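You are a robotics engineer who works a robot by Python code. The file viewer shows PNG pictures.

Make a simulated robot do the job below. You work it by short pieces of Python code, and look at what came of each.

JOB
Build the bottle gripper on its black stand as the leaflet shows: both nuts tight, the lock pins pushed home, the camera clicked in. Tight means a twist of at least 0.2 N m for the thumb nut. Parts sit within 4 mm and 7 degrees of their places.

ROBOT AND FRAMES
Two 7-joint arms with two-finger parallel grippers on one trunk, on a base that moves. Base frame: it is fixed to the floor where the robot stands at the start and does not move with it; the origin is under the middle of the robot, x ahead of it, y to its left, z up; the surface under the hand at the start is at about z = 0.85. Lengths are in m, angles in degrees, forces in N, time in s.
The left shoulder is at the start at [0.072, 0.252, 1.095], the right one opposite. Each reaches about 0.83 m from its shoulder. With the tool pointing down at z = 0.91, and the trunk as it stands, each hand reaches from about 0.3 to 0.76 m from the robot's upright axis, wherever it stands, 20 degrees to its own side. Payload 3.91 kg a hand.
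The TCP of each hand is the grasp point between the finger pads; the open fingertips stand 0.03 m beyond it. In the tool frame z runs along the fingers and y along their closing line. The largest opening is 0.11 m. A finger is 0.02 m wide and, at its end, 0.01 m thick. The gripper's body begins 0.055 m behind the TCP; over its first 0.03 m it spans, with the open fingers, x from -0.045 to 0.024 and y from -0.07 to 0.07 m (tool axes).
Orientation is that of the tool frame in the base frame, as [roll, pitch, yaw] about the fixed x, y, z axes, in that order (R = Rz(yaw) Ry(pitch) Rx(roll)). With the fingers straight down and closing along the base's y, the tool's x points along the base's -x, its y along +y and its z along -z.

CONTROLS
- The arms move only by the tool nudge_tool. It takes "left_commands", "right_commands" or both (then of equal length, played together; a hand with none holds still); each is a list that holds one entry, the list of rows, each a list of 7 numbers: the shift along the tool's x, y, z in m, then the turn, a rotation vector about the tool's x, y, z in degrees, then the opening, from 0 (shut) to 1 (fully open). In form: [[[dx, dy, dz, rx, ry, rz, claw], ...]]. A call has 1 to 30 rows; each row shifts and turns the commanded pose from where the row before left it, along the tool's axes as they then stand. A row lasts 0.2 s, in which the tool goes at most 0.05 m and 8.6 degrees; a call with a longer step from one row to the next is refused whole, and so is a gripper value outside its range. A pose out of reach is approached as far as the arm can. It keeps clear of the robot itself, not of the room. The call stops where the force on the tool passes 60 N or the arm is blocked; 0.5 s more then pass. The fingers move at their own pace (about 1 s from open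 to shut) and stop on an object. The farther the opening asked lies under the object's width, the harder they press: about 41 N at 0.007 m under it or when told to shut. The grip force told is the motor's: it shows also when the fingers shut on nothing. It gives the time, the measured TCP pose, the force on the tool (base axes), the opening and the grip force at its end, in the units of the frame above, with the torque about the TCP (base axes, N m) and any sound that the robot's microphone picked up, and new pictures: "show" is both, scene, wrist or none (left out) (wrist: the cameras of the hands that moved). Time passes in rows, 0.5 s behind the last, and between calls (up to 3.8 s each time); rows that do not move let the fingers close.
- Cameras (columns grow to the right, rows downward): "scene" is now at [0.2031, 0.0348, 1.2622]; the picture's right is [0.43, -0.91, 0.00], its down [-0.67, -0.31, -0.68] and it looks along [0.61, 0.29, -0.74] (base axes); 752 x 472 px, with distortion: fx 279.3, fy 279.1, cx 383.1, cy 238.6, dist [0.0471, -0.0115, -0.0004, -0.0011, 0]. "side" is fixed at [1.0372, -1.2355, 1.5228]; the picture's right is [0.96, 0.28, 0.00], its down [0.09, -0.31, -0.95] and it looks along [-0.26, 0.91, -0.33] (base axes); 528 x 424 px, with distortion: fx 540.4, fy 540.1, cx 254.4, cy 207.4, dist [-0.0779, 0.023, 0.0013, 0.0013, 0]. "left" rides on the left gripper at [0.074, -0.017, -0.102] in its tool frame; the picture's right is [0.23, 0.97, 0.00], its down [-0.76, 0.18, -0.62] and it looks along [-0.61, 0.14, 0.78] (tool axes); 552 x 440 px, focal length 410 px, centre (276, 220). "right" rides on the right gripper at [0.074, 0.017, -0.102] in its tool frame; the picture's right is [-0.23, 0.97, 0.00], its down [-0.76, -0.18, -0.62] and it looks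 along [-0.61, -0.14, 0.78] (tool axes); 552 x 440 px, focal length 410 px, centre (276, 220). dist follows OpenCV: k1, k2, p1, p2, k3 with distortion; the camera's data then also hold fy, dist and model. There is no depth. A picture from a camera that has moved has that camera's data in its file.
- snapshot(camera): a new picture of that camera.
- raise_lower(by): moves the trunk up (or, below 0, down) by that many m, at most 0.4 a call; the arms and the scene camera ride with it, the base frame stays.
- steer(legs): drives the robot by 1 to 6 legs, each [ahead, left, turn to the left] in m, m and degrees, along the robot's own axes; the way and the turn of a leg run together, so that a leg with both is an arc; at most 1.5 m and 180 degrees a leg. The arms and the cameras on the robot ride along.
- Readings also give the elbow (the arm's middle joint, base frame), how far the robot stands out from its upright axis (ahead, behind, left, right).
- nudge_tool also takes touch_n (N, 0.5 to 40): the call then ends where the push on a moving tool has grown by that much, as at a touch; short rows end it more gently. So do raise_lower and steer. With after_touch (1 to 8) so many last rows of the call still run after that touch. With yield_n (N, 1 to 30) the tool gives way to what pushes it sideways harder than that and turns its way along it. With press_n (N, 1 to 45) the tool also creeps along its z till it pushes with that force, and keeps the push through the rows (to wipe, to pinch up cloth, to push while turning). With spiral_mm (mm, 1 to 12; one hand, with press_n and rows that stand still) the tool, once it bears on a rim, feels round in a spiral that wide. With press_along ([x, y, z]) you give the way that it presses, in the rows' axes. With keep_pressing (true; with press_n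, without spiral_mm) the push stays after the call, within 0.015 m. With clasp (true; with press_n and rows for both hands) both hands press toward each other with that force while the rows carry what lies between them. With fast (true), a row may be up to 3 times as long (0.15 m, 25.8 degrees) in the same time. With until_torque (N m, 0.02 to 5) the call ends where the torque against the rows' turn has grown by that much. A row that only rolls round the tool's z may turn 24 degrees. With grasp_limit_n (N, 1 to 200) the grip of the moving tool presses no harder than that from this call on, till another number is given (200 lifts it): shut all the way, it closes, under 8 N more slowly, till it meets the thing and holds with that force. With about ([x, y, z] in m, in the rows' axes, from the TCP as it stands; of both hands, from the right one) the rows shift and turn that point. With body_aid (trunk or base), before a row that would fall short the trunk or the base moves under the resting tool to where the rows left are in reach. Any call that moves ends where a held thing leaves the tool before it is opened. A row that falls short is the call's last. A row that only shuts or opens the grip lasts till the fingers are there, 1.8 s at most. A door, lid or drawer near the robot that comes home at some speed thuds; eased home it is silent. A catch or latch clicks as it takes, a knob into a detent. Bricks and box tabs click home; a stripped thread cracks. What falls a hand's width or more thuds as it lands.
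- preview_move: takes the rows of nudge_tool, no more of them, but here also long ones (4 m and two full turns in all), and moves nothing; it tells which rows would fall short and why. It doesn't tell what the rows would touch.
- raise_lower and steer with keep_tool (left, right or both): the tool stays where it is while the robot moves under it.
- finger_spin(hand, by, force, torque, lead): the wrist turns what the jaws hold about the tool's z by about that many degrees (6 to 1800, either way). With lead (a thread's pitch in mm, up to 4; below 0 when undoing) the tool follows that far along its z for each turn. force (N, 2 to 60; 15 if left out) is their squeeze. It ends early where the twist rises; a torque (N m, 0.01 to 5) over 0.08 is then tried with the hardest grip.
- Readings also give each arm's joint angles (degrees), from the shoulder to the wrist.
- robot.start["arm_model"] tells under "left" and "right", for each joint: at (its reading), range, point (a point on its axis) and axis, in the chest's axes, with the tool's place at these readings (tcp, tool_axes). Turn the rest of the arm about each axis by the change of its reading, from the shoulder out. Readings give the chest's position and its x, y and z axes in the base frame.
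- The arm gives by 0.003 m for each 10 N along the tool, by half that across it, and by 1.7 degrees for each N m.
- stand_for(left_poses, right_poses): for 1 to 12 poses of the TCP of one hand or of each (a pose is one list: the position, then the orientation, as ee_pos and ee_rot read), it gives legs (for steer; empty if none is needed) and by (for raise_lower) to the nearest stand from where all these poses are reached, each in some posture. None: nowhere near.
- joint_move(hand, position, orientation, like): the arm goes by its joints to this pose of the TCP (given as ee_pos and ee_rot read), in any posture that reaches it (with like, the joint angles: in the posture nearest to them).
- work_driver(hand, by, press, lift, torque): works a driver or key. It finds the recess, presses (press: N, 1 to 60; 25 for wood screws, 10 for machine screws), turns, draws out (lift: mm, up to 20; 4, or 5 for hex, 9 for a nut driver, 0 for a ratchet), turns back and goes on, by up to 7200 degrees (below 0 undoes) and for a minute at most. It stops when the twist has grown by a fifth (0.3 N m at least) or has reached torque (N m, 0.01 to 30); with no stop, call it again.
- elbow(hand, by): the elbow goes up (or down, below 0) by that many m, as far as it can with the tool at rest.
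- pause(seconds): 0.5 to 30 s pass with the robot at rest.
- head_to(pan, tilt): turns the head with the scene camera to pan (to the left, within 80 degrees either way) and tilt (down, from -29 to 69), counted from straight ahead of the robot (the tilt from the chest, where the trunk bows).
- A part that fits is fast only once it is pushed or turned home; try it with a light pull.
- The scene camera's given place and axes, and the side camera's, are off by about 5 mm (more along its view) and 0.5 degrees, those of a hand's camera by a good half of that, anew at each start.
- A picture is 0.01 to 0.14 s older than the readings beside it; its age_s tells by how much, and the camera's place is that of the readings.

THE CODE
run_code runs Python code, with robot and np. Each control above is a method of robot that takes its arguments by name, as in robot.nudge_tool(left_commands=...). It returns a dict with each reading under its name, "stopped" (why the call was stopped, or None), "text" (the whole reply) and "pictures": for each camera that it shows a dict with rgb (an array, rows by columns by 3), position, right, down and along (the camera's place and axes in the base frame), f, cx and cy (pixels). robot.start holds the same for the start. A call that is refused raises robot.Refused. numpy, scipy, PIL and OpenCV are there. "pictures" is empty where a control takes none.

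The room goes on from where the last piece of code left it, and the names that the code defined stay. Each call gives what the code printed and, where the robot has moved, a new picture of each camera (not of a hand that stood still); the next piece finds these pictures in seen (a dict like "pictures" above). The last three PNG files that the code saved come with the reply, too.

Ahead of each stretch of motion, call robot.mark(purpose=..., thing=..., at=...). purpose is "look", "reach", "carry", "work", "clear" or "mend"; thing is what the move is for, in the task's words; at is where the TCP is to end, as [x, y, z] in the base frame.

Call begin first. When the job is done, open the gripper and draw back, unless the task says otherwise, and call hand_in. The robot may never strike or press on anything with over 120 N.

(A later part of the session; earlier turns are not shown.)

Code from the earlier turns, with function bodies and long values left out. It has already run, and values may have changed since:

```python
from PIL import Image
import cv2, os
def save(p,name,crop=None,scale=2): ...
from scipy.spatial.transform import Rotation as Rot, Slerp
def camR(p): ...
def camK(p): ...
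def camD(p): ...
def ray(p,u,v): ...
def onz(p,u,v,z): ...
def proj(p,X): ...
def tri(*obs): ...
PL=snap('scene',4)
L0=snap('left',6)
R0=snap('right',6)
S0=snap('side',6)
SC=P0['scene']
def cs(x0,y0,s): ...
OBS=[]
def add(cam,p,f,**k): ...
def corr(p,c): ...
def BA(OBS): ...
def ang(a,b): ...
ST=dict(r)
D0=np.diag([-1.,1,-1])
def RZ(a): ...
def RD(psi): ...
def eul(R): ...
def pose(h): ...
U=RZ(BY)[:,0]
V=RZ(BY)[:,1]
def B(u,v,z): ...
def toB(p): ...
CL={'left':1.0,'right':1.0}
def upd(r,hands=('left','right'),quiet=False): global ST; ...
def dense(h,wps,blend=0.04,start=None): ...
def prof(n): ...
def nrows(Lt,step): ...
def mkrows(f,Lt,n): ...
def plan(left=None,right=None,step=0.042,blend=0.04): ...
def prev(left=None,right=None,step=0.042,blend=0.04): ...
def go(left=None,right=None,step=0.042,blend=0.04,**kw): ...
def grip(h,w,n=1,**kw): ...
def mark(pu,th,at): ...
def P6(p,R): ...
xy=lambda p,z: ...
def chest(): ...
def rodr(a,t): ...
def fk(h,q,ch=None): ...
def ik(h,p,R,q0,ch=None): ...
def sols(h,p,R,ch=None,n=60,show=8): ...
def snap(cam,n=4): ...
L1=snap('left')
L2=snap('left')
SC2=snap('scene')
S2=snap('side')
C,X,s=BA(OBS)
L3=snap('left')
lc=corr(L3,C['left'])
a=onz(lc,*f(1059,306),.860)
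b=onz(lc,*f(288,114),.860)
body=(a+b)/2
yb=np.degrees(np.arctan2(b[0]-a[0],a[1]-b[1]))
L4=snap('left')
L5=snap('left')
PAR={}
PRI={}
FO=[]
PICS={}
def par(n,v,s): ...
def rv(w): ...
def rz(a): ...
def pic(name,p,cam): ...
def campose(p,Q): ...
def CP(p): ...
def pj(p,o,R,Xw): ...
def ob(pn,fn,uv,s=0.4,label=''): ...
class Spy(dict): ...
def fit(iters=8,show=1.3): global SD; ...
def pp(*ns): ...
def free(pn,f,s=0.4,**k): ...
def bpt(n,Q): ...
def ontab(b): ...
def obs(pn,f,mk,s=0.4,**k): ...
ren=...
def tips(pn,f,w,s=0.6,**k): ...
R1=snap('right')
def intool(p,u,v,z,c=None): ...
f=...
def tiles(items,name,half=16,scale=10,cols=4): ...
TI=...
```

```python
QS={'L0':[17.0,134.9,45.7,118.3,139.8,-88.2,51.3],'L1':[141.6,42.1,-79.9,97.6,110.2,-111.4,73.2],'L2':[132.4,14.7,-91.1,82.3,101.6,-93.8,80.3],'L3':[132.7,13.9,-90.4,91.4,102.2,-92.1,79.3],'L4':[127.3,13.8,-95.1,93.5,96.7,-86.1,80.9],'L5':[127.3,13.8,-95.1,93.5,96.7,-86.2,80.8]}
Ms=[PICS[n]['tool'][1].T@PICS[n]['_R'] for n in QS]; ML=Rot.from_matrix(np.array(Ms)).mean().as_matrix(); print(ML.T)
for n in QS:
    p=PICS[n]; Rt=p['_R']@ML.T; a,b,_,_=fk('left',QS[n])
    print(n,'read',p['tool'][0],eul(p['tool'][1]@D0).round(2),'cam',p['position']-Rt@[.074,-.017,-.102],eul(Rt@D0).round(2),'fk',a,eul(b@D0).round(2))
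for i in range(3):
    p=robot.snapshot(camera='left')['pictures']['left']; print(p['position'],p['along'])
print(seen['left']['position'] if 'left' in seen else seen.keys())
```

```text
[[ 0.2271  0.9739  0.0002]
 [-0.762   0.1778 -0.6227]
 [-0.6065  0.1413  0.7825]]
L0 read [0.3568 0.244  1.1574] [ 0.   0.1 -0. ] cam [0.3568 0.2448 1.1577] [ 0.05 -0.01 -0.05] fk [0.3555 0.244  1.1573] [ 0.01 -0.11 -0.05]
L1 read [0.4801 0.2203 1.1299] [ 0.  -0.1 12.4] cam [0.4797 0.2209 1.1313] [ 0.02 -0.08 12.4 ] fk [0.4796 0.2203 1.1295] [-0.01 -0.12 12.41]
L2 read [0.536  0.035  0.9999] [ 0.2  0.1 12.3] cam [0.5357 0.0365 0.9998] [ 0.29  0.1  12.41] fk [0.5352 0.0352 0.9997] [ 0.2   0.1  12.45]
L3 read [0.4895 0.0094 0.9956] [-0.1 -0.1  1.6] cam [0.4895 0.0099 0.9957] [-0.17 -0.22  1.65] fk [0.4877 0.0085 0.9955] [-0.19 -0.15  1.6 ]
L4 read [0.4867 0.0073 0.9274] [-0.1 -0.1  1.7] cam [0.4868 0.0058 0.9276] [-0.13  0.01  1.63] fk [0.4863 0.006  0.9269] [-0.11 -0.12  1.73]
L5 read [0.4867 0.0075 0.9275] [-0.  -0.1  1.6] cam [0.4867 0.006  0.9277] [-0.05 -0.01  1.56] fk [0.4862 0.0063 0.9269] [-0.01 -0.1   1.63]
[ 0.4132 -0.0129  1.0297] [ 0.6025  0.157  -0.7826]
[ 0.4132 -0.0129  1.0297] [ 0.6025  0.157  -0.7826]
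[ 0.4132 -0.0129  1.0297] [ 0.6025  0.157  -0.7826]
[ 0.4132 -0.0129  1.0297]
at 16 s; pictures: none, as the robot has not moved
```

```python
MR=np.diag([1,-1,1.])@ML@np.diag([-1,1,1.]); MM={'left':ML,'right':MR}; MT={'left':np.array([.074,-.017,-.102]),'right':np.array([.074,.017,-.102])}
print(MR.T, (R0['tool'][1].T@camR(R0)).T)
def fuse(h,tp,tR,p,q,ch=None):
    Rt=camR(p)@MM[h].T; a,b,_,_=fk(h,q,ch); R=Rot.from_matrix(np.array([tR,Rt,b])).mean().as_matrix()
    return 0.4*tp+0.35*(p['position']-Rt@MT[h])+0.25*(a+[.0005,0,.0003]),R
def setpose(p,h,tp,tR):
    p['tool']=(tp,tR); p['position']=tp+tR@MT[h]; p['_R']=tR@MM[h]; p['right'],p['down'],p['along']=p['_R'].T
for n in QS: p=PICS[n]; setpose(p,'left',*fuse('left',*p['tool'],p,QS[n]))
setpose(R0,'right',*fuse('right',*R0['tool'],R0,[132.3,17.5,-65.7,98.4,-72.9,115.2,-92.7]))
setpose(R1,'right',*fuse('right',*R1['tool'],R1,ST['right_joint angles'])); pic('R1',R1,'right')
def rawpose(h): return np.array(ST[h+'_ee_pos'],float),Rot.from_euler('xyz',ST[h+'_ee_rot'],degrees=True).as_matrix()
def meas(h): return fuse(h,*rawpose(h),robot.snapshot(camera=h)['pictures'][h],ST[h+'_joint angles'])
EST={h:meas(h) for h in('left','right')}
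def pose(h): return EST[h][0].copy(),EST[h][1].copy()
def sync(h,pred=None,g=0.4):
    m=meas(h)
    if pred is not None and np.linalg.norm(m[0]-pred[0])<0.002 and Rot.from_matrix(m[1].T@pred[1]).magnitude()<0.02:
        EST[h]=(pred[0]+g*(m[0]-pred[0]),Rot.from_matrix(np.array([pred[1],m[1]])).mean([1-g,g]).as_matrix())
    else: EST[h]=m
    print('     est',h,EST[h][0],eul(EST[h][1]@D0).round(2),'' if pred is None else ('meas-pred mm',((m[0]-pred[0])*1000).round(1)))
def go(left=None,right=None,step=0.042,blend=0.04,**kw):
    pl=plan(left,right,step,blend); n=len(list(pl.values())[0]); end={}
    for h,w in (('left',left),('right',right)):
        if w: f,Lt=dense(h,w,blend); end[h]=f(Lt)[:2]
    for i in range(0,n,30):
        r=robot.nudge_tool(**{h+'_commands':[v[i:i+30]] for h,v in pl.items()},**kw)
        for h,v in pl.items(): CL[h]=v[i:i+30][-1][6]
        upd(r,list(pl))
        if r['stopped']: break
    for h in pl: sync(h,None if r['stopped'] or 'press_n' in kw or 'yield_n' in kw else end[h])
    return r
def snap(cam,n=4,name=None):
    ps=[robot.snapshot(camera=cam)['pictures'][cam] for i in range(n)]
    p=dict(ps[0]); p['rgb']=np.mean([q['rgb'].astype(float) for q in ps],0).round().astype(np.uint8); p['cam']=cam
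    if cam in('left','right'): setpose(p,cam,*meas(cam)); p['w']=ST[cam+'_grip_width']
    if name: pic(name,p,cam)
    return p
FO[:]=[o for o in FO if not o[4].startswith('tip') and not (o[0]=='L2' and o[4]=='h2L') and not(o[0]=='L3' and o[4] in('tRBL','tLBR','tLBL','tRBR'))]
I=lambda a,b:(a,b)
tips('L4',cs(60,0,3.5),.0692,nm=(399,350),np=(1098,505)); tips('L3',cs(100,0,4),.0799,nm=(228,383),np=(1150,590),fp=(1073,760)); tips('L0',cs(300,70,5),.1099,np=(628,432),fp=(520,635)); tips('L0',I,.1099,nm=(110.7,85.6))
tips('R0',I,.1099,np=(427.5,102.4),nm=(121.5,168.3)); tips('R1',I,.0501,np=(338.8,122.1),nm=(197,151.9))
for n in PAR: PAR[n][:]=PRI[n][0]
fit(); pp('Cleft','Cright','Cscene','Cside','BM','tab','b1','b2','TIP','stLt','stRt','stLb','stRb','NL3','NL4','NL5')
```

```text
[[-0.2271  0.9739 -0.0002]
 [-0.762  -0.1778 -0.6227]
 [-0.6065 -0.1413  0.7825]] [[-0.2281  0.9737  0.001 ]
 [-0.7618 -0.1779 -0.623 ]
 [-0.6063 -0.1428  0.7823]]
rms 1.11 bad: [('S0', 'flFR', [1.6, 0.5]), ('S2', 'h2R', [-2.5, 0.4]), ('S2', 'f2FR', [-3.1, -0.9]), ('S2', 'f2BR', [-3.3, -0.1]), ('S2', 't2R', [-1.9, 0.2]), ('L2', 'f2BL', [-1.7, -3.4]), ('L5', 'tRFL', [1.3, 0.3]), ('L5', 'jRFR', [-1.0, -0.9])]
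  Cleft [ 0.0012  0.0037  0.0034  0.0019  0.0036 -0.0055] +- [0.0002 0.0006 0.0009 0.002  0.0012 0.0013]
  Cright [ 0.0026  0.0009 -0.0003  0.0114 -0.0066 -0.0025] +- [0.0004 0.0007 0.001  0.0027 0.0024 0.002 ]
  Cscene [-0.0052  0.0003  0.0089 -0.0031  0.0057 -0.0022] +- [0.0014 0.0017 0.0011 0.0034 0.0026 0.0018]
  Cside [-0.004  -0.0023 -0.0205 -0.0008  0.0028  0.0062] +- [0.0041 0.0039 0.0053 0.0024 0.0024 0.0041]
  BM [0.056  0.0195 0.0697 0.005  0.0078 0.0159 0.0924 0.1035 0.0065 0.0036 0.0126 0.0092 0.0812] +- [0.0002 0.0001 0.0002 0.0003 0.0002 0.0001 0.0005 0.0005 0.0002 0.     0.0001 0.     0.0005]
  tab [0.8522] +- [0.0012]
  b1 [0.4895 0.0088 1.7027] +- [0.0004 0.0002 0.1102]
  b2 [0.4888 0.0066 1.6632] +- [0.0005 0.0003 0.126 ]
  TIP [0.0094 0.0009 0.0302] +- [0.0001 0.0002 0.0009]
  stLt [0.489  0.4684 0.9244] +- [0.001  0.0018 0.0021]
  stRt [0.5119 0.3606 0.9245] +- [0.0009 0.0009 0.0017]
  stLb [0.4907 0.4704 0.9   ] +- [0.001  0.0017 0.0021]
  stRb [0.512  0.3604 0.9002] +- [0.001  0.001  0.0019]
  NL3 [ 0.0002  0.0004  0.0003  0.001  -0.0005 -0.0002] +- [0.0002 0.0002 0.0002 0.0009 0.001  0.001 ]
  NL4 [ 0.0006  0.0003 -0.      0.0007 -0.0004  0.0004] +- [0.0002 0.0002 0.0002 0.0009 0.001  0.001 ]
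  NL5 [-0.      0.     -0.0001  0.0004 -0.0004  0.    ] +- [0.0003 0.0003 0.0002 0.0008 0.001  0.0012]
at 16 s; pictures: none, as the robot has not moved
```

```python
def over(p,pts,name,crop,scale,gam=1.0,lines=[]):
    im=np.array(Image.fromarray(p['rgb']).crop(crop).resize((int((crop[2]-crop[0])*scale),int((crop[3]-crop[1])*scale)),Image.BICUBIC))
    im=np.ascontiguousarray((255*(im/255.)**gam).astype(np.uint8)); c=CP(p)
    px=lambda P:tuple(int(round(a)) for a in (proj(c,P)-crop[:2])*scale)
    for P in pts: cv2.drawMarker(im,px(P),(0,255,0),cv2.MARKER_CROSS,11,1)
    for l in lines:
        for a,b in zip(l[:-1],l[1:]): cv2.line(im,px(a),px(b),(255,0,255),1,cv2.LINE_AA)
    Image.fromarray(im).save(name); return im
pts=[ontab('b2')(n)(PAR) for n in('hL','hR','fFR','fBR','fFL','fBL','tR','tL')]+[PAR[n] for n in('kFR','kBR','kBL','kFL','f1','f2','p1','p2','sFL','sFR','sBR','stLt','stRt')]
tp,tR=pose('left'); pts+=[tp+tR@[sx*.01,-.036,.03] for sx in(1,-1)]
S3=snap('side'); SC3=snap('scene')
over(S3,pts,'a.png',(150,195,270,305),9); over(SC3,pts,'b.png',(190,180,520,360),4.5)
```

```text
at 16 s; pictures: a.png, b.png
```

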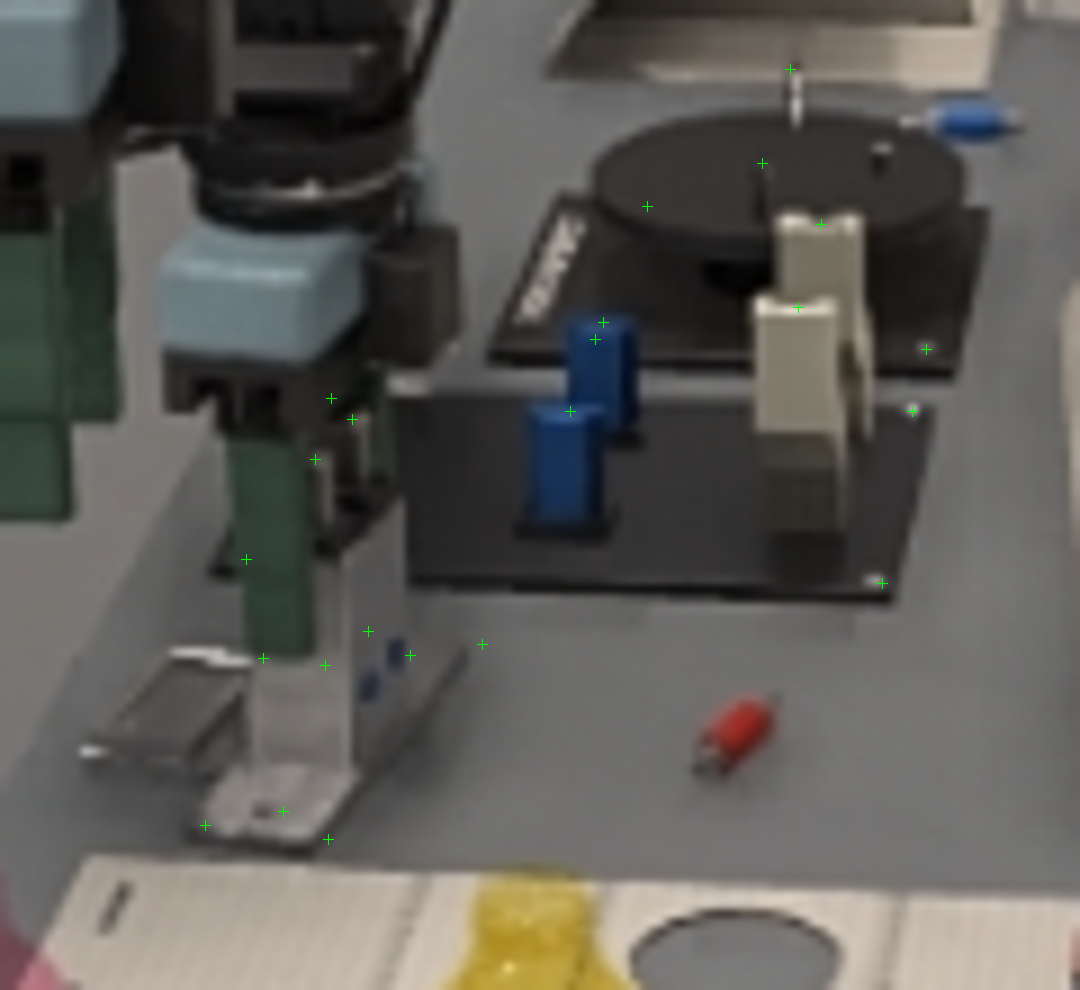

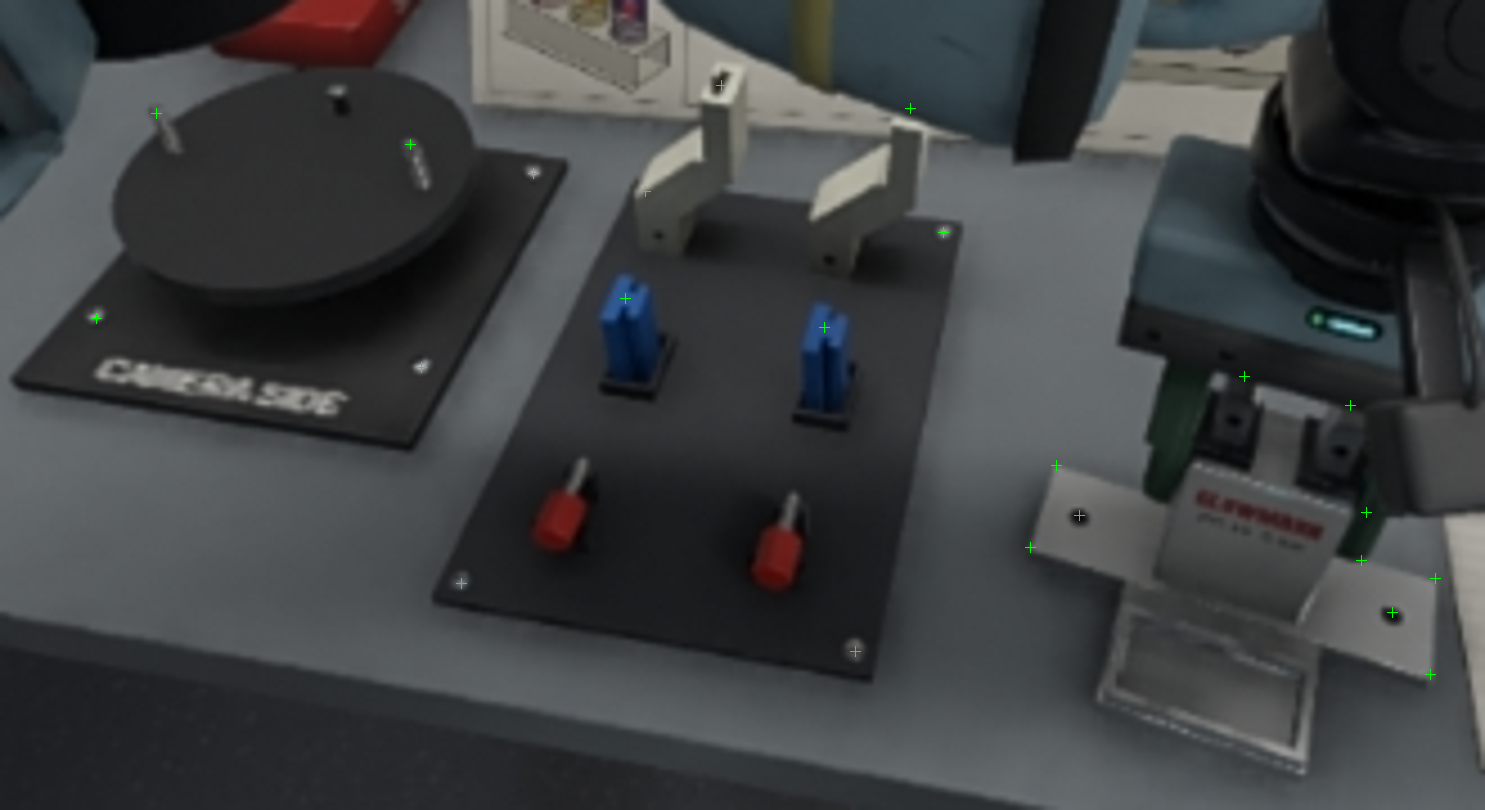

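```python
FO[:]=[o for o in FO if not (o[0] in('S2','SC2') or (o[0]=='L2' and o[4]=='f2BL'))]
pic('S3',S3,'side'); pic('SC3',SC3,'scene')
obs('S3',cs(150,195,9),ontab('b2'),.5,hR=(262,811),fFR=(186,830),fBR=(312,843))
obs('SC3',cs(190,180,4.5),ontab('b2'),.5,hL=(1079,517),hR=(1392,615),fBL=(1055,466),fBR=(1438,579),fFR=(1430,677),oL=(1235,420),oR=(1340,450))
free('SC3',cs(190,180,4.5),.5,kFL=(460,582),kFR=(855,650),kBR=(944,232),sFL=(96,316),sFR=(421,366),sBR=(533,173))
ob(None,lambda Q:np.r_[Q['stLt'][:2]-Q['stLb'][:2],Q['stRt'][:2]-Q['stRb'][:2],Q['stLt'][2]-Q['stRt'][2],Q['stLb'][2]-Q['stRb'][2],np.linalg.norm(Q['stLt']-Q['stRt'])-2*Q['BM'][0]],[0],0.0001,'studs')
fit(); pp('Cleft','Cright','Cscene','Cside','BM','tab','b1','b2','TIP','stLt','stRt','stLb')
tp,tR=L5['tool']; bp=np.r_[PAR['b2'][:2],PAR['tab']]; BinT=(tR.T@(bp-tp),tR.T@rz(PAR['b2'][2])); print(BinT[0],eul(D0@BinT[1]))
def standpose():
    a,b=PAR['stLt'],PAR['stRt']; return xy((a+b)/2,PAR['stLb'][2]),np.degrees(np.arctan2(b[0]-a[0],a[1]-b[1]))
sp,sy=standpose(); print(sp,sy)
def tool_for(p,R,inT): Rt=R@inT[1].T; return p-Rt@inT[0],Rt
tgt,Rt=tool_for(sp,rz(sy),BinT); print(tgt)
mark('carry','gripper body',tgt)
p0=pose('left')[0]
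go(left=[(xy(p0,1.05),RD(3)),(xy(tgt-0.02*U-0.12*V,1.05),RD(10)),(tgt+[0,0,0.05]+0.0*U,Rt)],blend=0.05)
L6=snap('left',name='L6'); SC4=snap('scene',name='SC4'); S4=snap('side',name='S4')
save(L6,'a.png',(0,0,552,300),2.7); save(SC4,'b.png',(185,150,335,290),8); save(S4,'c.png',(190,165,280,245),10)
```

```text
rms 0.78 bad: [('L5', 'tRFL', [1.4, 0.4]), ('L5', 'jRFR', [-1.0, -0.9])]
  Cleft [ 0.0011  0.0034  0.0028 -0.0017  0.0038 -0.0056] +- [0.0002 0.0006 0.0009 0.0019 0.0012 0.0012]
  Cright [ 0.0022  0.0003 -0.0009  0.0061 -0.004  -0.0017] +- [0.0004 0.0007 0.001  0.0025 0.0023 0.002 ]
  Cscene [-0.0056  0.0007  0.0093 -0.0004  0.0062 -0.0048] +- [0.0012 0.0016 0.001  0.0031 0.0023 0.0016]
  Cside [ 0.0011 -0.0009 -0.0025  0.0001  0.0003  0.0003] +- [0.004  0.0037 0.0049 0.0023 0.0024 0.0037]
  BM [0.0558 0.0194 0.0695 0.005  0.0079 0.0159 0.0918 0.1029 0.0066 0.0036 0.0126 0.0092 0.0806] +- [0.0002 0.0001 0.0002 0.0003 0.0002 0.0001 0.0005 0.0005 0.0002 0.     0.0001 0.     0.0004]
  tab [0.8534] +- [0.0012]
  b1 [0.4889 0.0083 1.6946] +- [0.0005 0.0002 0.1121]
  b2 [0.4886 0.0066 1.6683] +- [0.0005 0.0003 0.1222]
  TIP [0.0095 0.0009 0.0298] +- [0.0001 0.0002 0.0009]
  stLt [0.4909 0.4707 0.9241] +- [0.0008 0.0009 0.0014]
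  stRt [0.5132 0.3614 0.9241] +- [0.0008 0.0007 0.0014]
  stLb [0.4909 0.4707 0.9006] +- [0.0008 0.0009 0.0015]
[-0.0018 -0.0001  0.0741] [0.0224 0.0689 0.0707]
[0.502  0.416  0.9006] 11.516698258391598
[0.5002 0.4158 0.9747]
t 20.2 stopped: None
   left joints allow a turn about the tool's z of : [210.0, -130.0]
  left [0.5004, 0.4156, 1.0228] [-179.8, -0.3, -168.7] F [-0.2, 0.3, -5.4] M [0.02, -0.01, 0.01] w 0.0519 40.8 
     q [134.8, 65.7, -88.9, 95.4, 97.8, -103.9, 42.0] elb [0.2289, 0.5416, 1.1405]
     est left [0.5004 0.416  1.0243] [-0.07  0.08 11.38] ('meas-pred mm', array([ 0.5,  0.3, -1.2]))
at 20 s; pictures: scene, left, side, a.png, b.png, c.png
```

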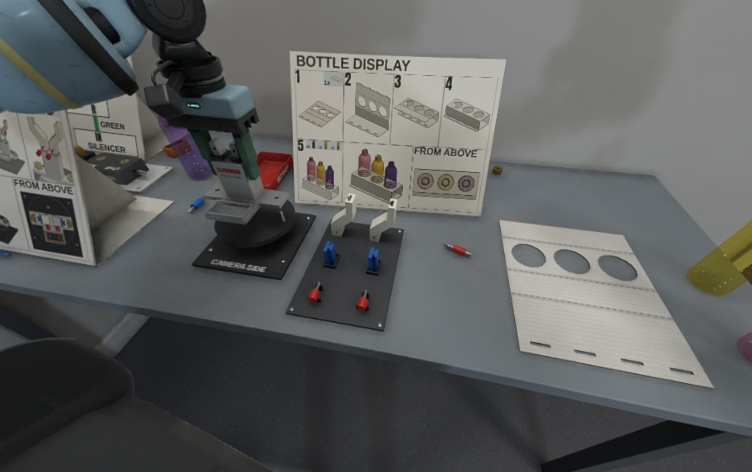

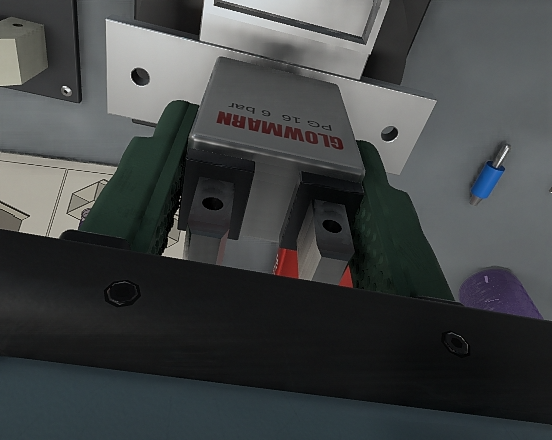

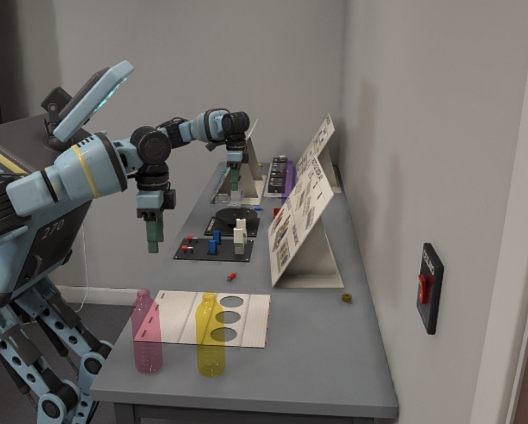

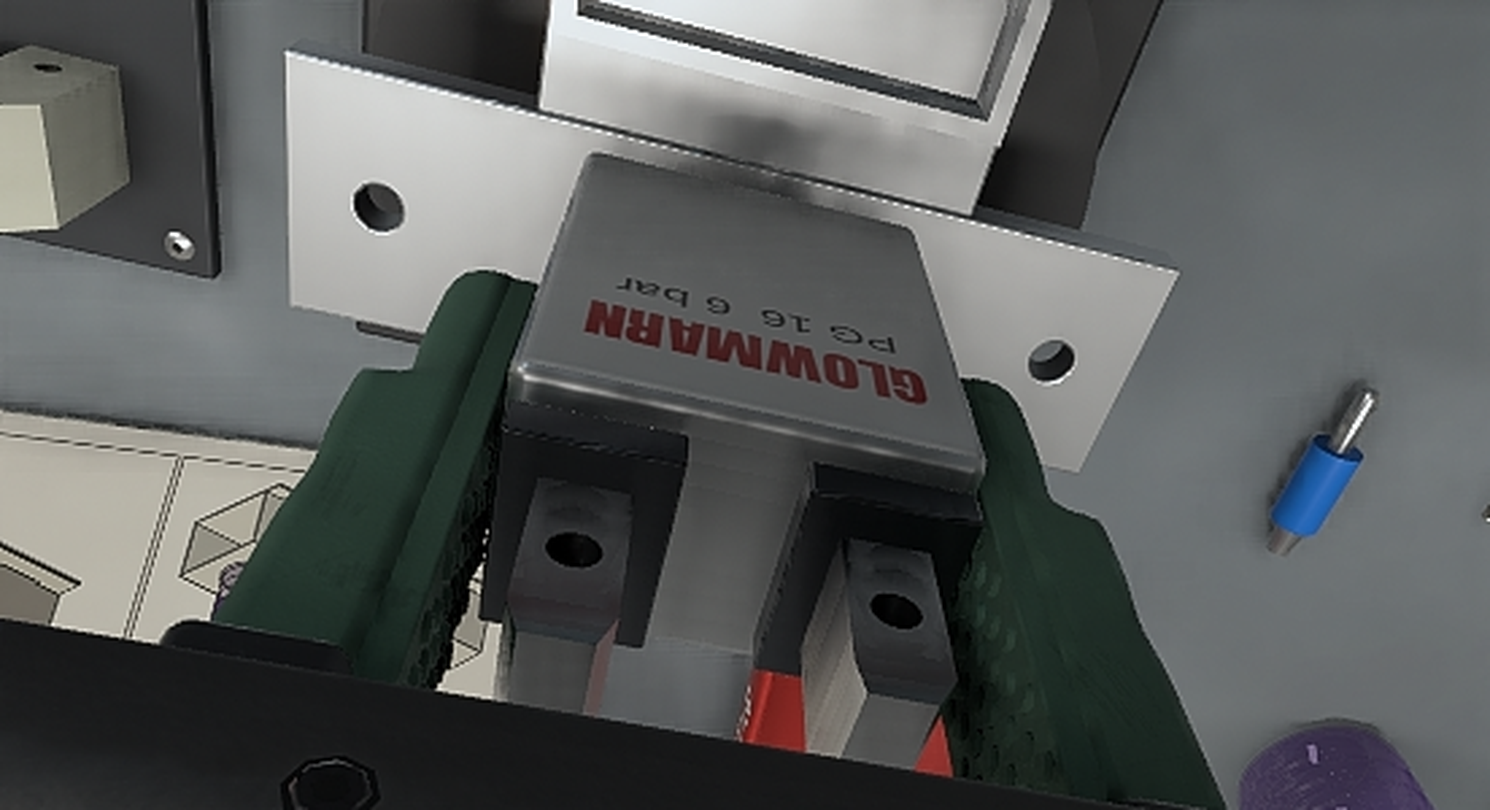

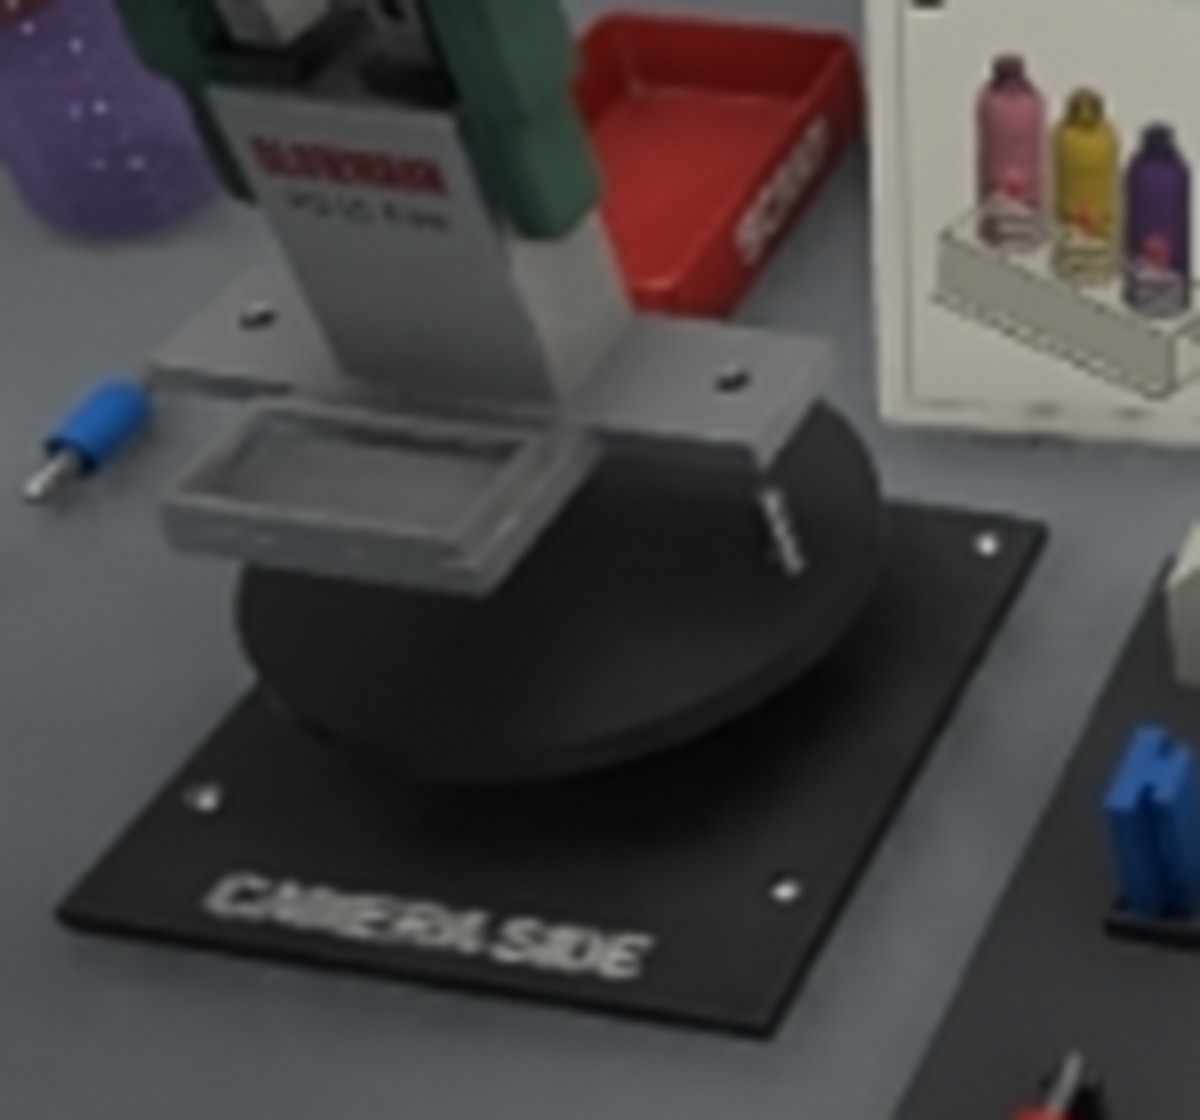

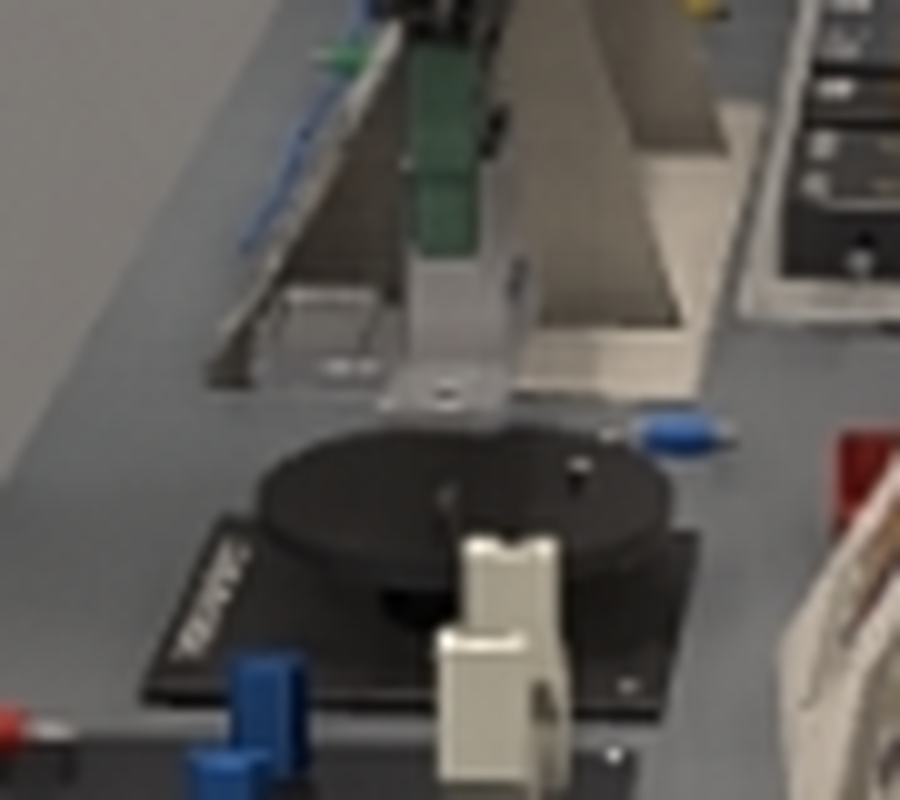

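```python
def toolQ(pn,Q):
    tp,tR=PICS[pn]['tool']; n=Q['N'+pn]; return tp+n[:3],rv(n[3:])@tR
def heldbody(pn):
    def mk(n):
        def f(Q):
            a,A=toolQ('L5',Q); b,Bm=toolQ(pn,Q); return b+Bm@A.T@(ontab('b2')(n)(Q)-a)
        return f
    return mk
obs('SC4',cs(185,150,8),heldbody('L6'),.3,hL=(257,317),hR=(732,380),fFL=(143,362),fFR=(760,447),fBR=(832,338))
free('SC4',cs(185,150,8),.3,sFL=(203,796),sFR=(785,890),sBR=(986,544),stRt=(768,483),stRb=(797,573))
obs('S4',cs(190,165,10),heldbody('L6'),.3,hR=(445,389))
free('S4',cs(190,165,10),.4,stRt=(446,487),sBR=(627,686),kBL=(612,755))
free('L6',cs(0,0,2.7),.4,kBL=(178,246))
fit(); pp('stLt','stRt','stLb','NL6','BM')
sp,sy=standpose(); hL=heldbody('L6')('hL')(PAR); hR=heldbody('L6')('hR')(PAR)
print(sp,sy,hL-PAR['stLt'],hR-PAR['stRt'])
dp=sp-(hL+hR)/2; dy=sy-np.degrees(np.arctan2(hR[0]-hL[0],hL[1]-hR[1])); print(dp,dy)
p,R=pose('left'); dz=PAR['stLt'][2]+0.003-(hL[2]-0.005)
go(left=[(p+[dp[0],dp[1],dz],rz(dy)@R)],step=0.012)
L7=snap('left',name='L7'); tiles([(L7,140,77),(L7,390,134)],'a.png',half=16,scale=16,cols=2)
```

```text
rms 0.81 bad: [('S0', 'tR', [-0.2, -1.7]), ('L5', 'tRFL', [1.4, 0.4]), ('L5', 'jRFR', [-1.0, -0.9]), ('SC4', 'fFR', [-0.9, -0.5])]
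  stLt [0.4912 0.4713 0.9232] +- [0.0007 0.0007 0.0013]
  stRt [0.5136 0.3618 0.9232] +- [0.0006 0.0006 0.0013]
  stLb [0.4912 0.4713 0.8991] +- [0.0007 0.0007 0.0013]
  NL6 [-0.     -0.      0.0001  0.0003  0.0002  0.0001] +- [0.0003 0.0003 0.0003 0.0011 0.0011 0.0012]
  BM [0.0559 0.0195 0.0696 0.005  0.0079 0.0159 0.092  0.1031 0.0065 0.0036 0.0126 0.0092 0.0809] +- [0.0001 0.0001 0.0002 0.0003 0.0002 0.0001 0.0005 0.0004 0.0002 0.     0.0001 0.     0.0004]
[0.5024 0.4165 0.8991] 11.578199588830143 [ 0.     -0.0003  0.031 ] [-0.0004 -0.0004  0.0312]
[ 0.0002  0.0004 -0.0552] 0.2190633153191559
t 21.2 stopped: None
   left joints allow a turn about the tool's z of : [210.0, -130.0]
  left [0.5017, 0.4159, 1.0011] [-179.9, -0.3, -168.3] F [0.7, -0.5, -4.6] M [0.01, -0.02, 0.06] w 0.0519 41.0 
     q [132.4, 66.5, -89.4, 96.8, 96.6, -101.2, 42.7] elb [0.2274, 0.547, 1.1284]
     est left [0.5011 0.4164 1.0013] [-0.09  0.15 11.64] ('meas-pred mm', array([1.5, 0. , 0.2]))
at 21 s; pictures: scene, left, side, a.png
```

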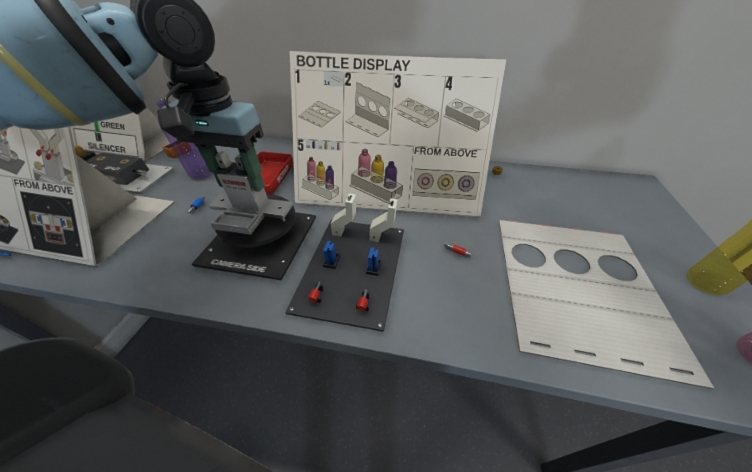

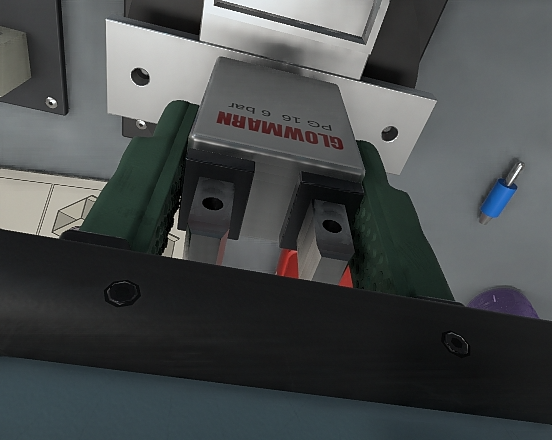

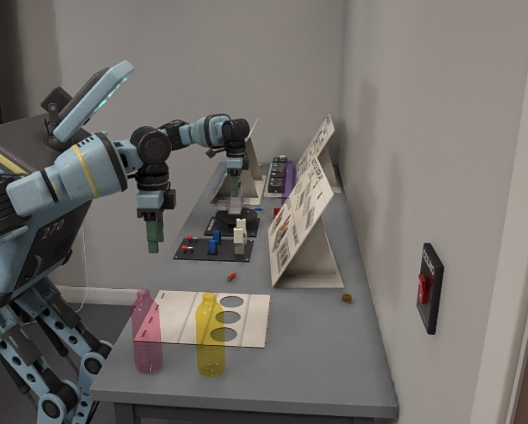

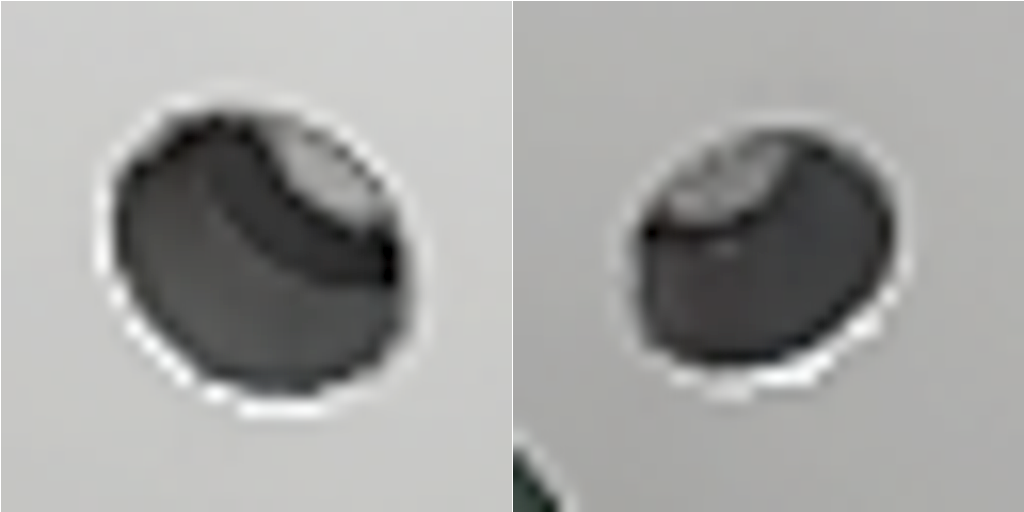

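```python
p,R=pose('left')
r=go(left=[(p+[0,0,-0.030],R)],step=0.004,touch_n=7)
L8=snap('left',name='L8'); SC5=snap('scene',name='SC5'); S5=snap('side',name='S5')
save(L8,'a.png',(60,0,460,300),3.5); save(SC5,'b.png',(185,150,335,290),8); save(S5,'c.png',(190,165,280,245),10)
```

```text
t 23.7 stopped: stopped in row 10 (left hand): the force on the tool changed by as much as was asked; the commanded pose now lies on the row's line, as far along as the tool got
   left joints allow a turn about the tool's z of : [210.0, -130.0]
   stopped in row 10 (left hand) : the force on the tool changed by as much as was asked; the commanded pose now lies on the row's line, as far along as the tool got
  left [0.5014, 0.4149, 0.9776] [-179.9, 0.1, -168.3] F [-0.7, -0.3, -2.7] M [-0.05, -0.03, 0.01] w 0.0519 41.3 
     q [132.0, 67.3, -92.7, 98.2, 95.6, -97.4, 42.8] elb [0.227, 0.5465, 1.1246]
     est left [0.5008 0.4155 0.9773] [-0.02 -0.08 11.68]
at 24 s; pictures: scene, left, side, a.png, b.png, c.png
```

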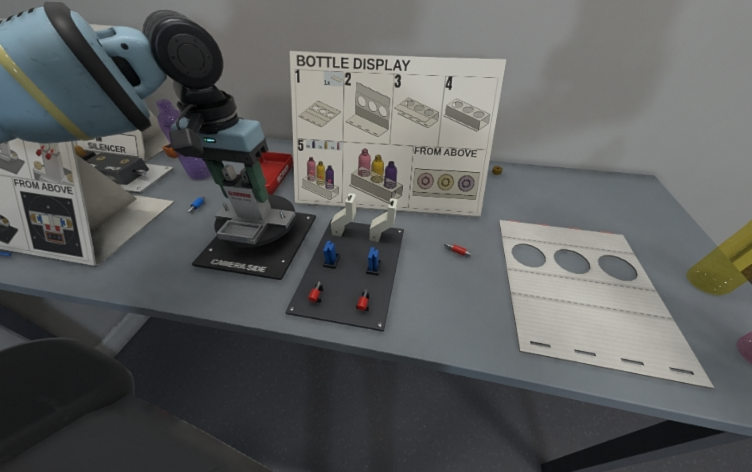

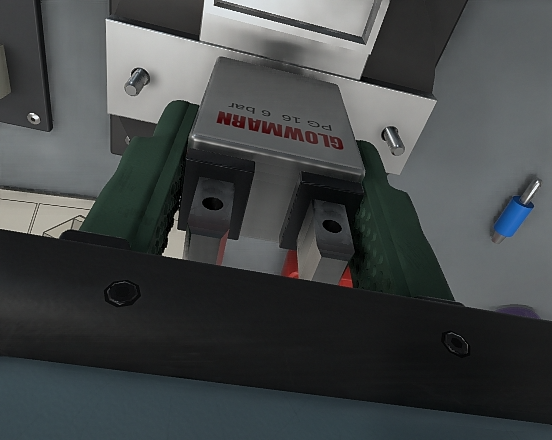

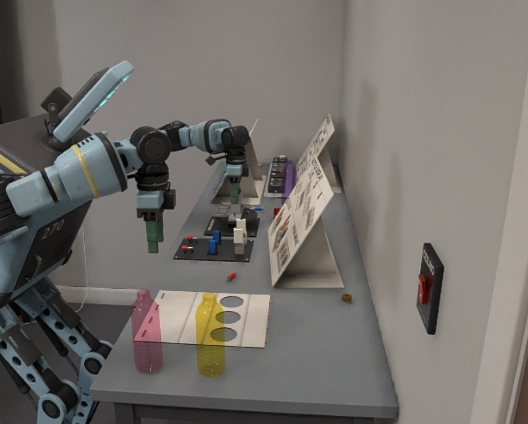

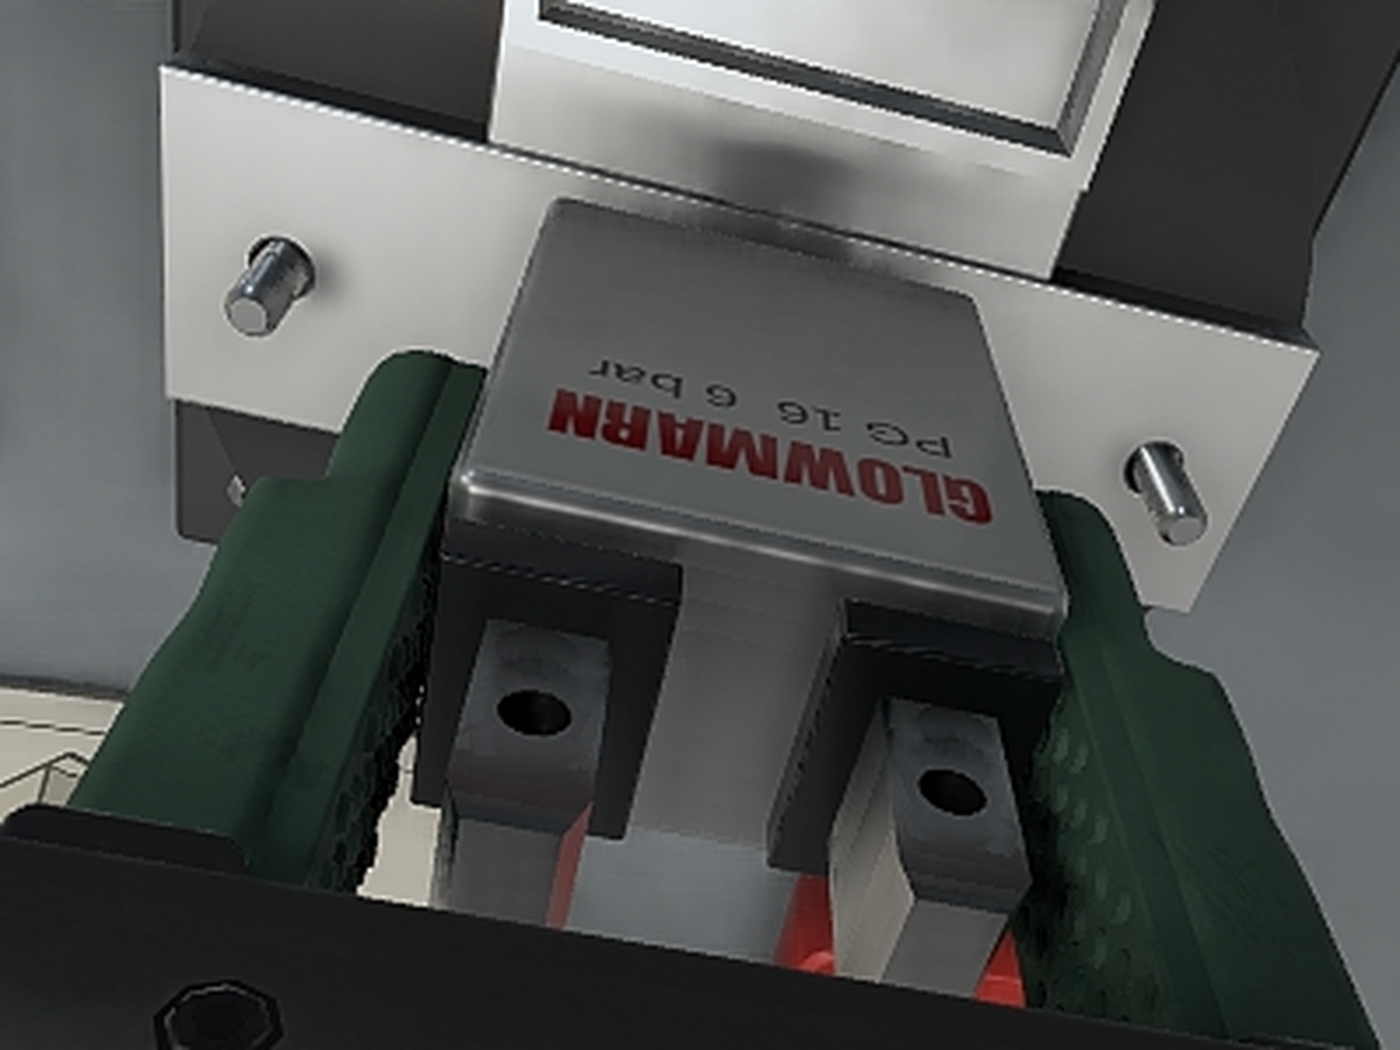

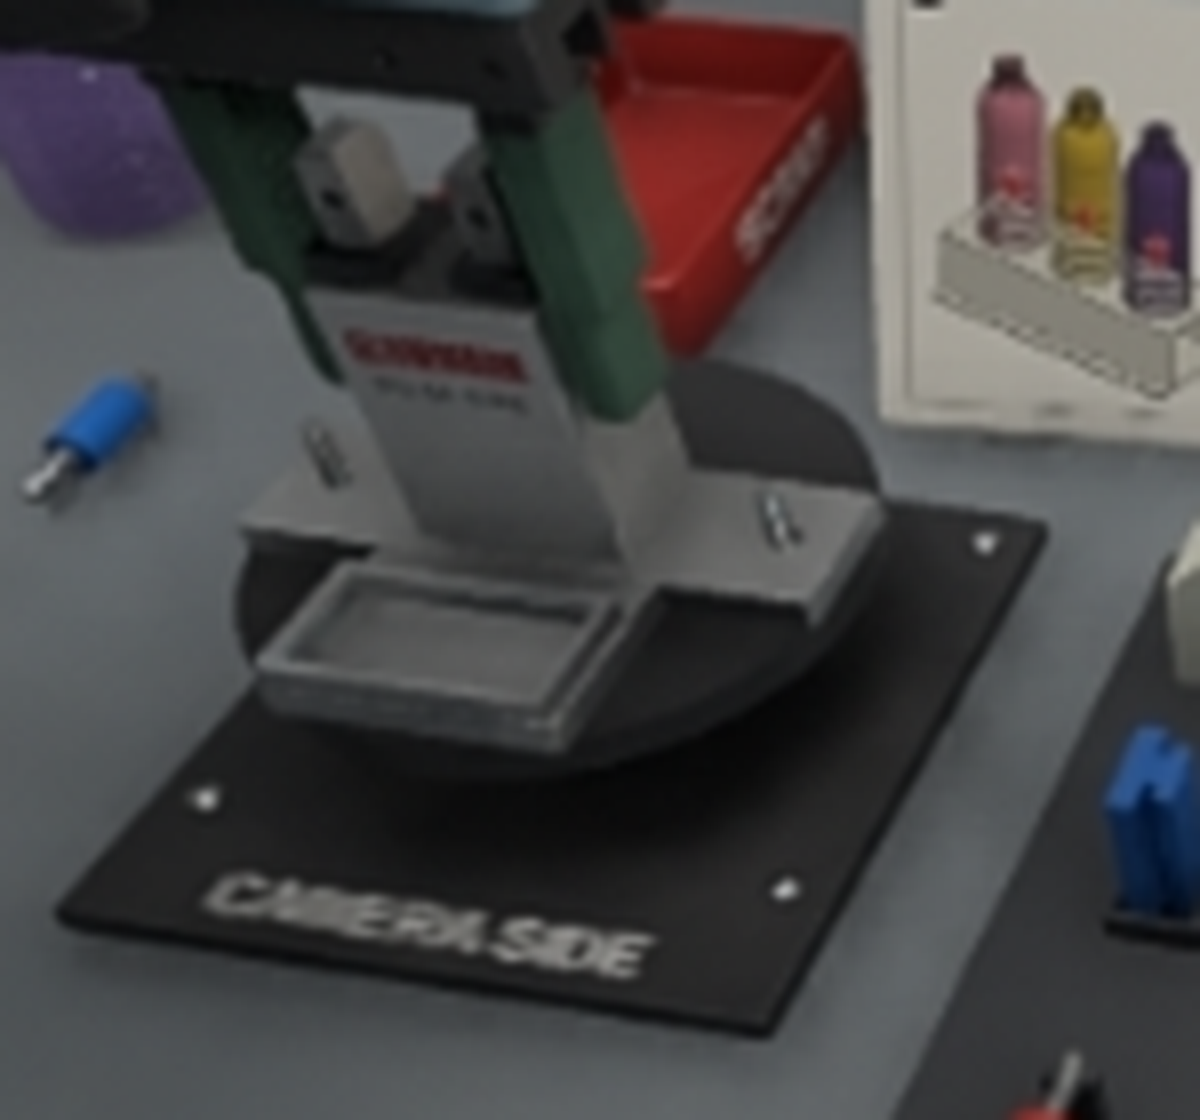

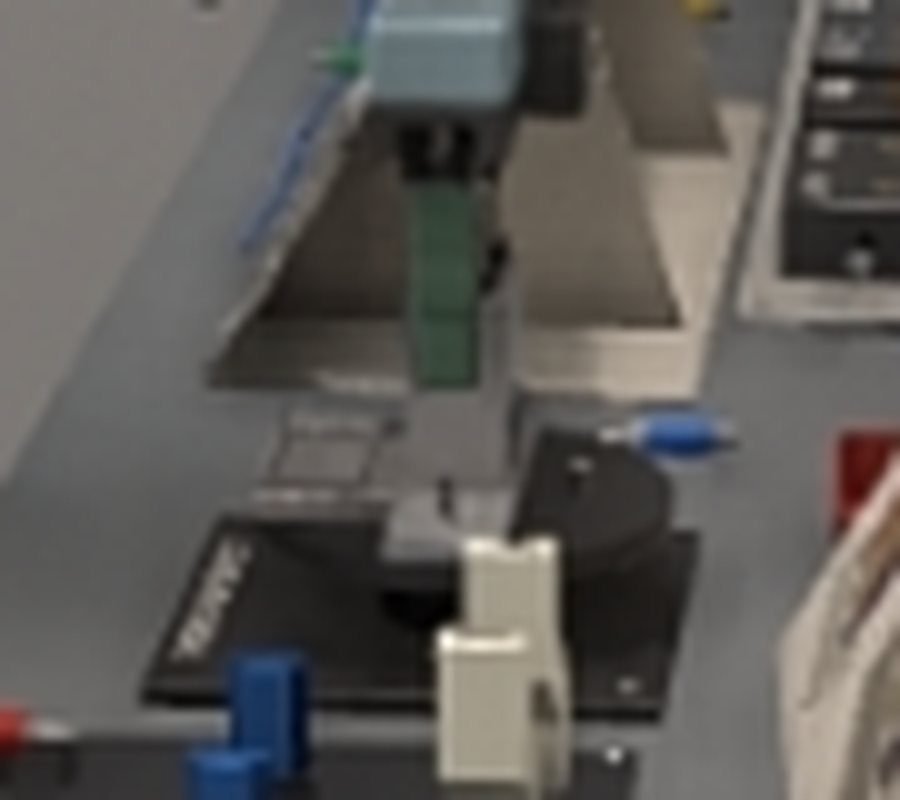

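```python
free('L8',cs(60,0,3.5),.4,stRt=(246,314),stLt=(1183,525),kBL=(-91,416))
mark('clear','gripper body',[0.505,0.395,1.10])
p,R=pose('left')
grip('left',0.068)
go(left=[(p+[0,0,0.075],R,0.068),([0.505,0.395,1.10],RD(0),0.05)],step=0.035,blend=0.02)
L9=snap('left',name='L9'); save(L9,'a.png',(150,0,500,250),4)
def drive(u,v,hd,**kw):
    x,y,h=ST['robot x, y, heading']; d=B(u,v,0)-[x,y,0]; t=hd-h; a=rz(-(h+t/2))@d/np.sinc(t/360)
    r=upd(robot.steer(legs=[[float(a[0]),float(a[1]),float(t)]],**kw)); x,y,h=r['robot x, y, heading']; print('base',toB([x,y,0]),h,'chest',toB(r['chest position']),r['chest axes'])
    for h in('left','right'): sync(h)
    return r
print(toB(PAR['nutR']),toB(PAR['nutL']))
```

```text
t 24.3 stopped: None
   left_mean force : [-0.07, 0.17, -1.04]
   right_mean force : [0.33, -0.19, 0.14]
   left joints allow a turn about the tool's z of : [210.0, -130.0]
  left [0.5016, 0.4149, 0.9777] [-179.9, 0.1, -168.3] F [-0.5, -0.2, 0.6] M [-0.01, -0.03, 0.01] w 0.0681 0.1 
     q [132.0, 67.3, -92.7, 98.2, 95.6, -97.4, 42.8] elb [0.227, 0.5463, 1.1241]
t 26.2 stopped: None
   left joints allow a turn about the tool's z of : [200.0, -140.0]
  left [0.505, 0.3964, 1.1019] [-179.7, -0.2, -179.8] F [-0.6, -0.6, 0.2] M [-0.03, 0.02, 0.03] w 0.0517 0.0 
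     q [142.1, 59.4, -86.7, 89.3, 101.9, -112.1, 32.8] elb [0.2504, 0.5205, 1.1685]
     est left [0.5051 0.3955 1.1004] [-0.12  0.06  0.08] ('meas-pred mm', array([0.1, 1.2, 1.1]))
[ 0.9115 -0.1822  0.8605] [0.8467 0.5029 0.8556]
at 26 s; pictures: scene, left, side, a.png
```

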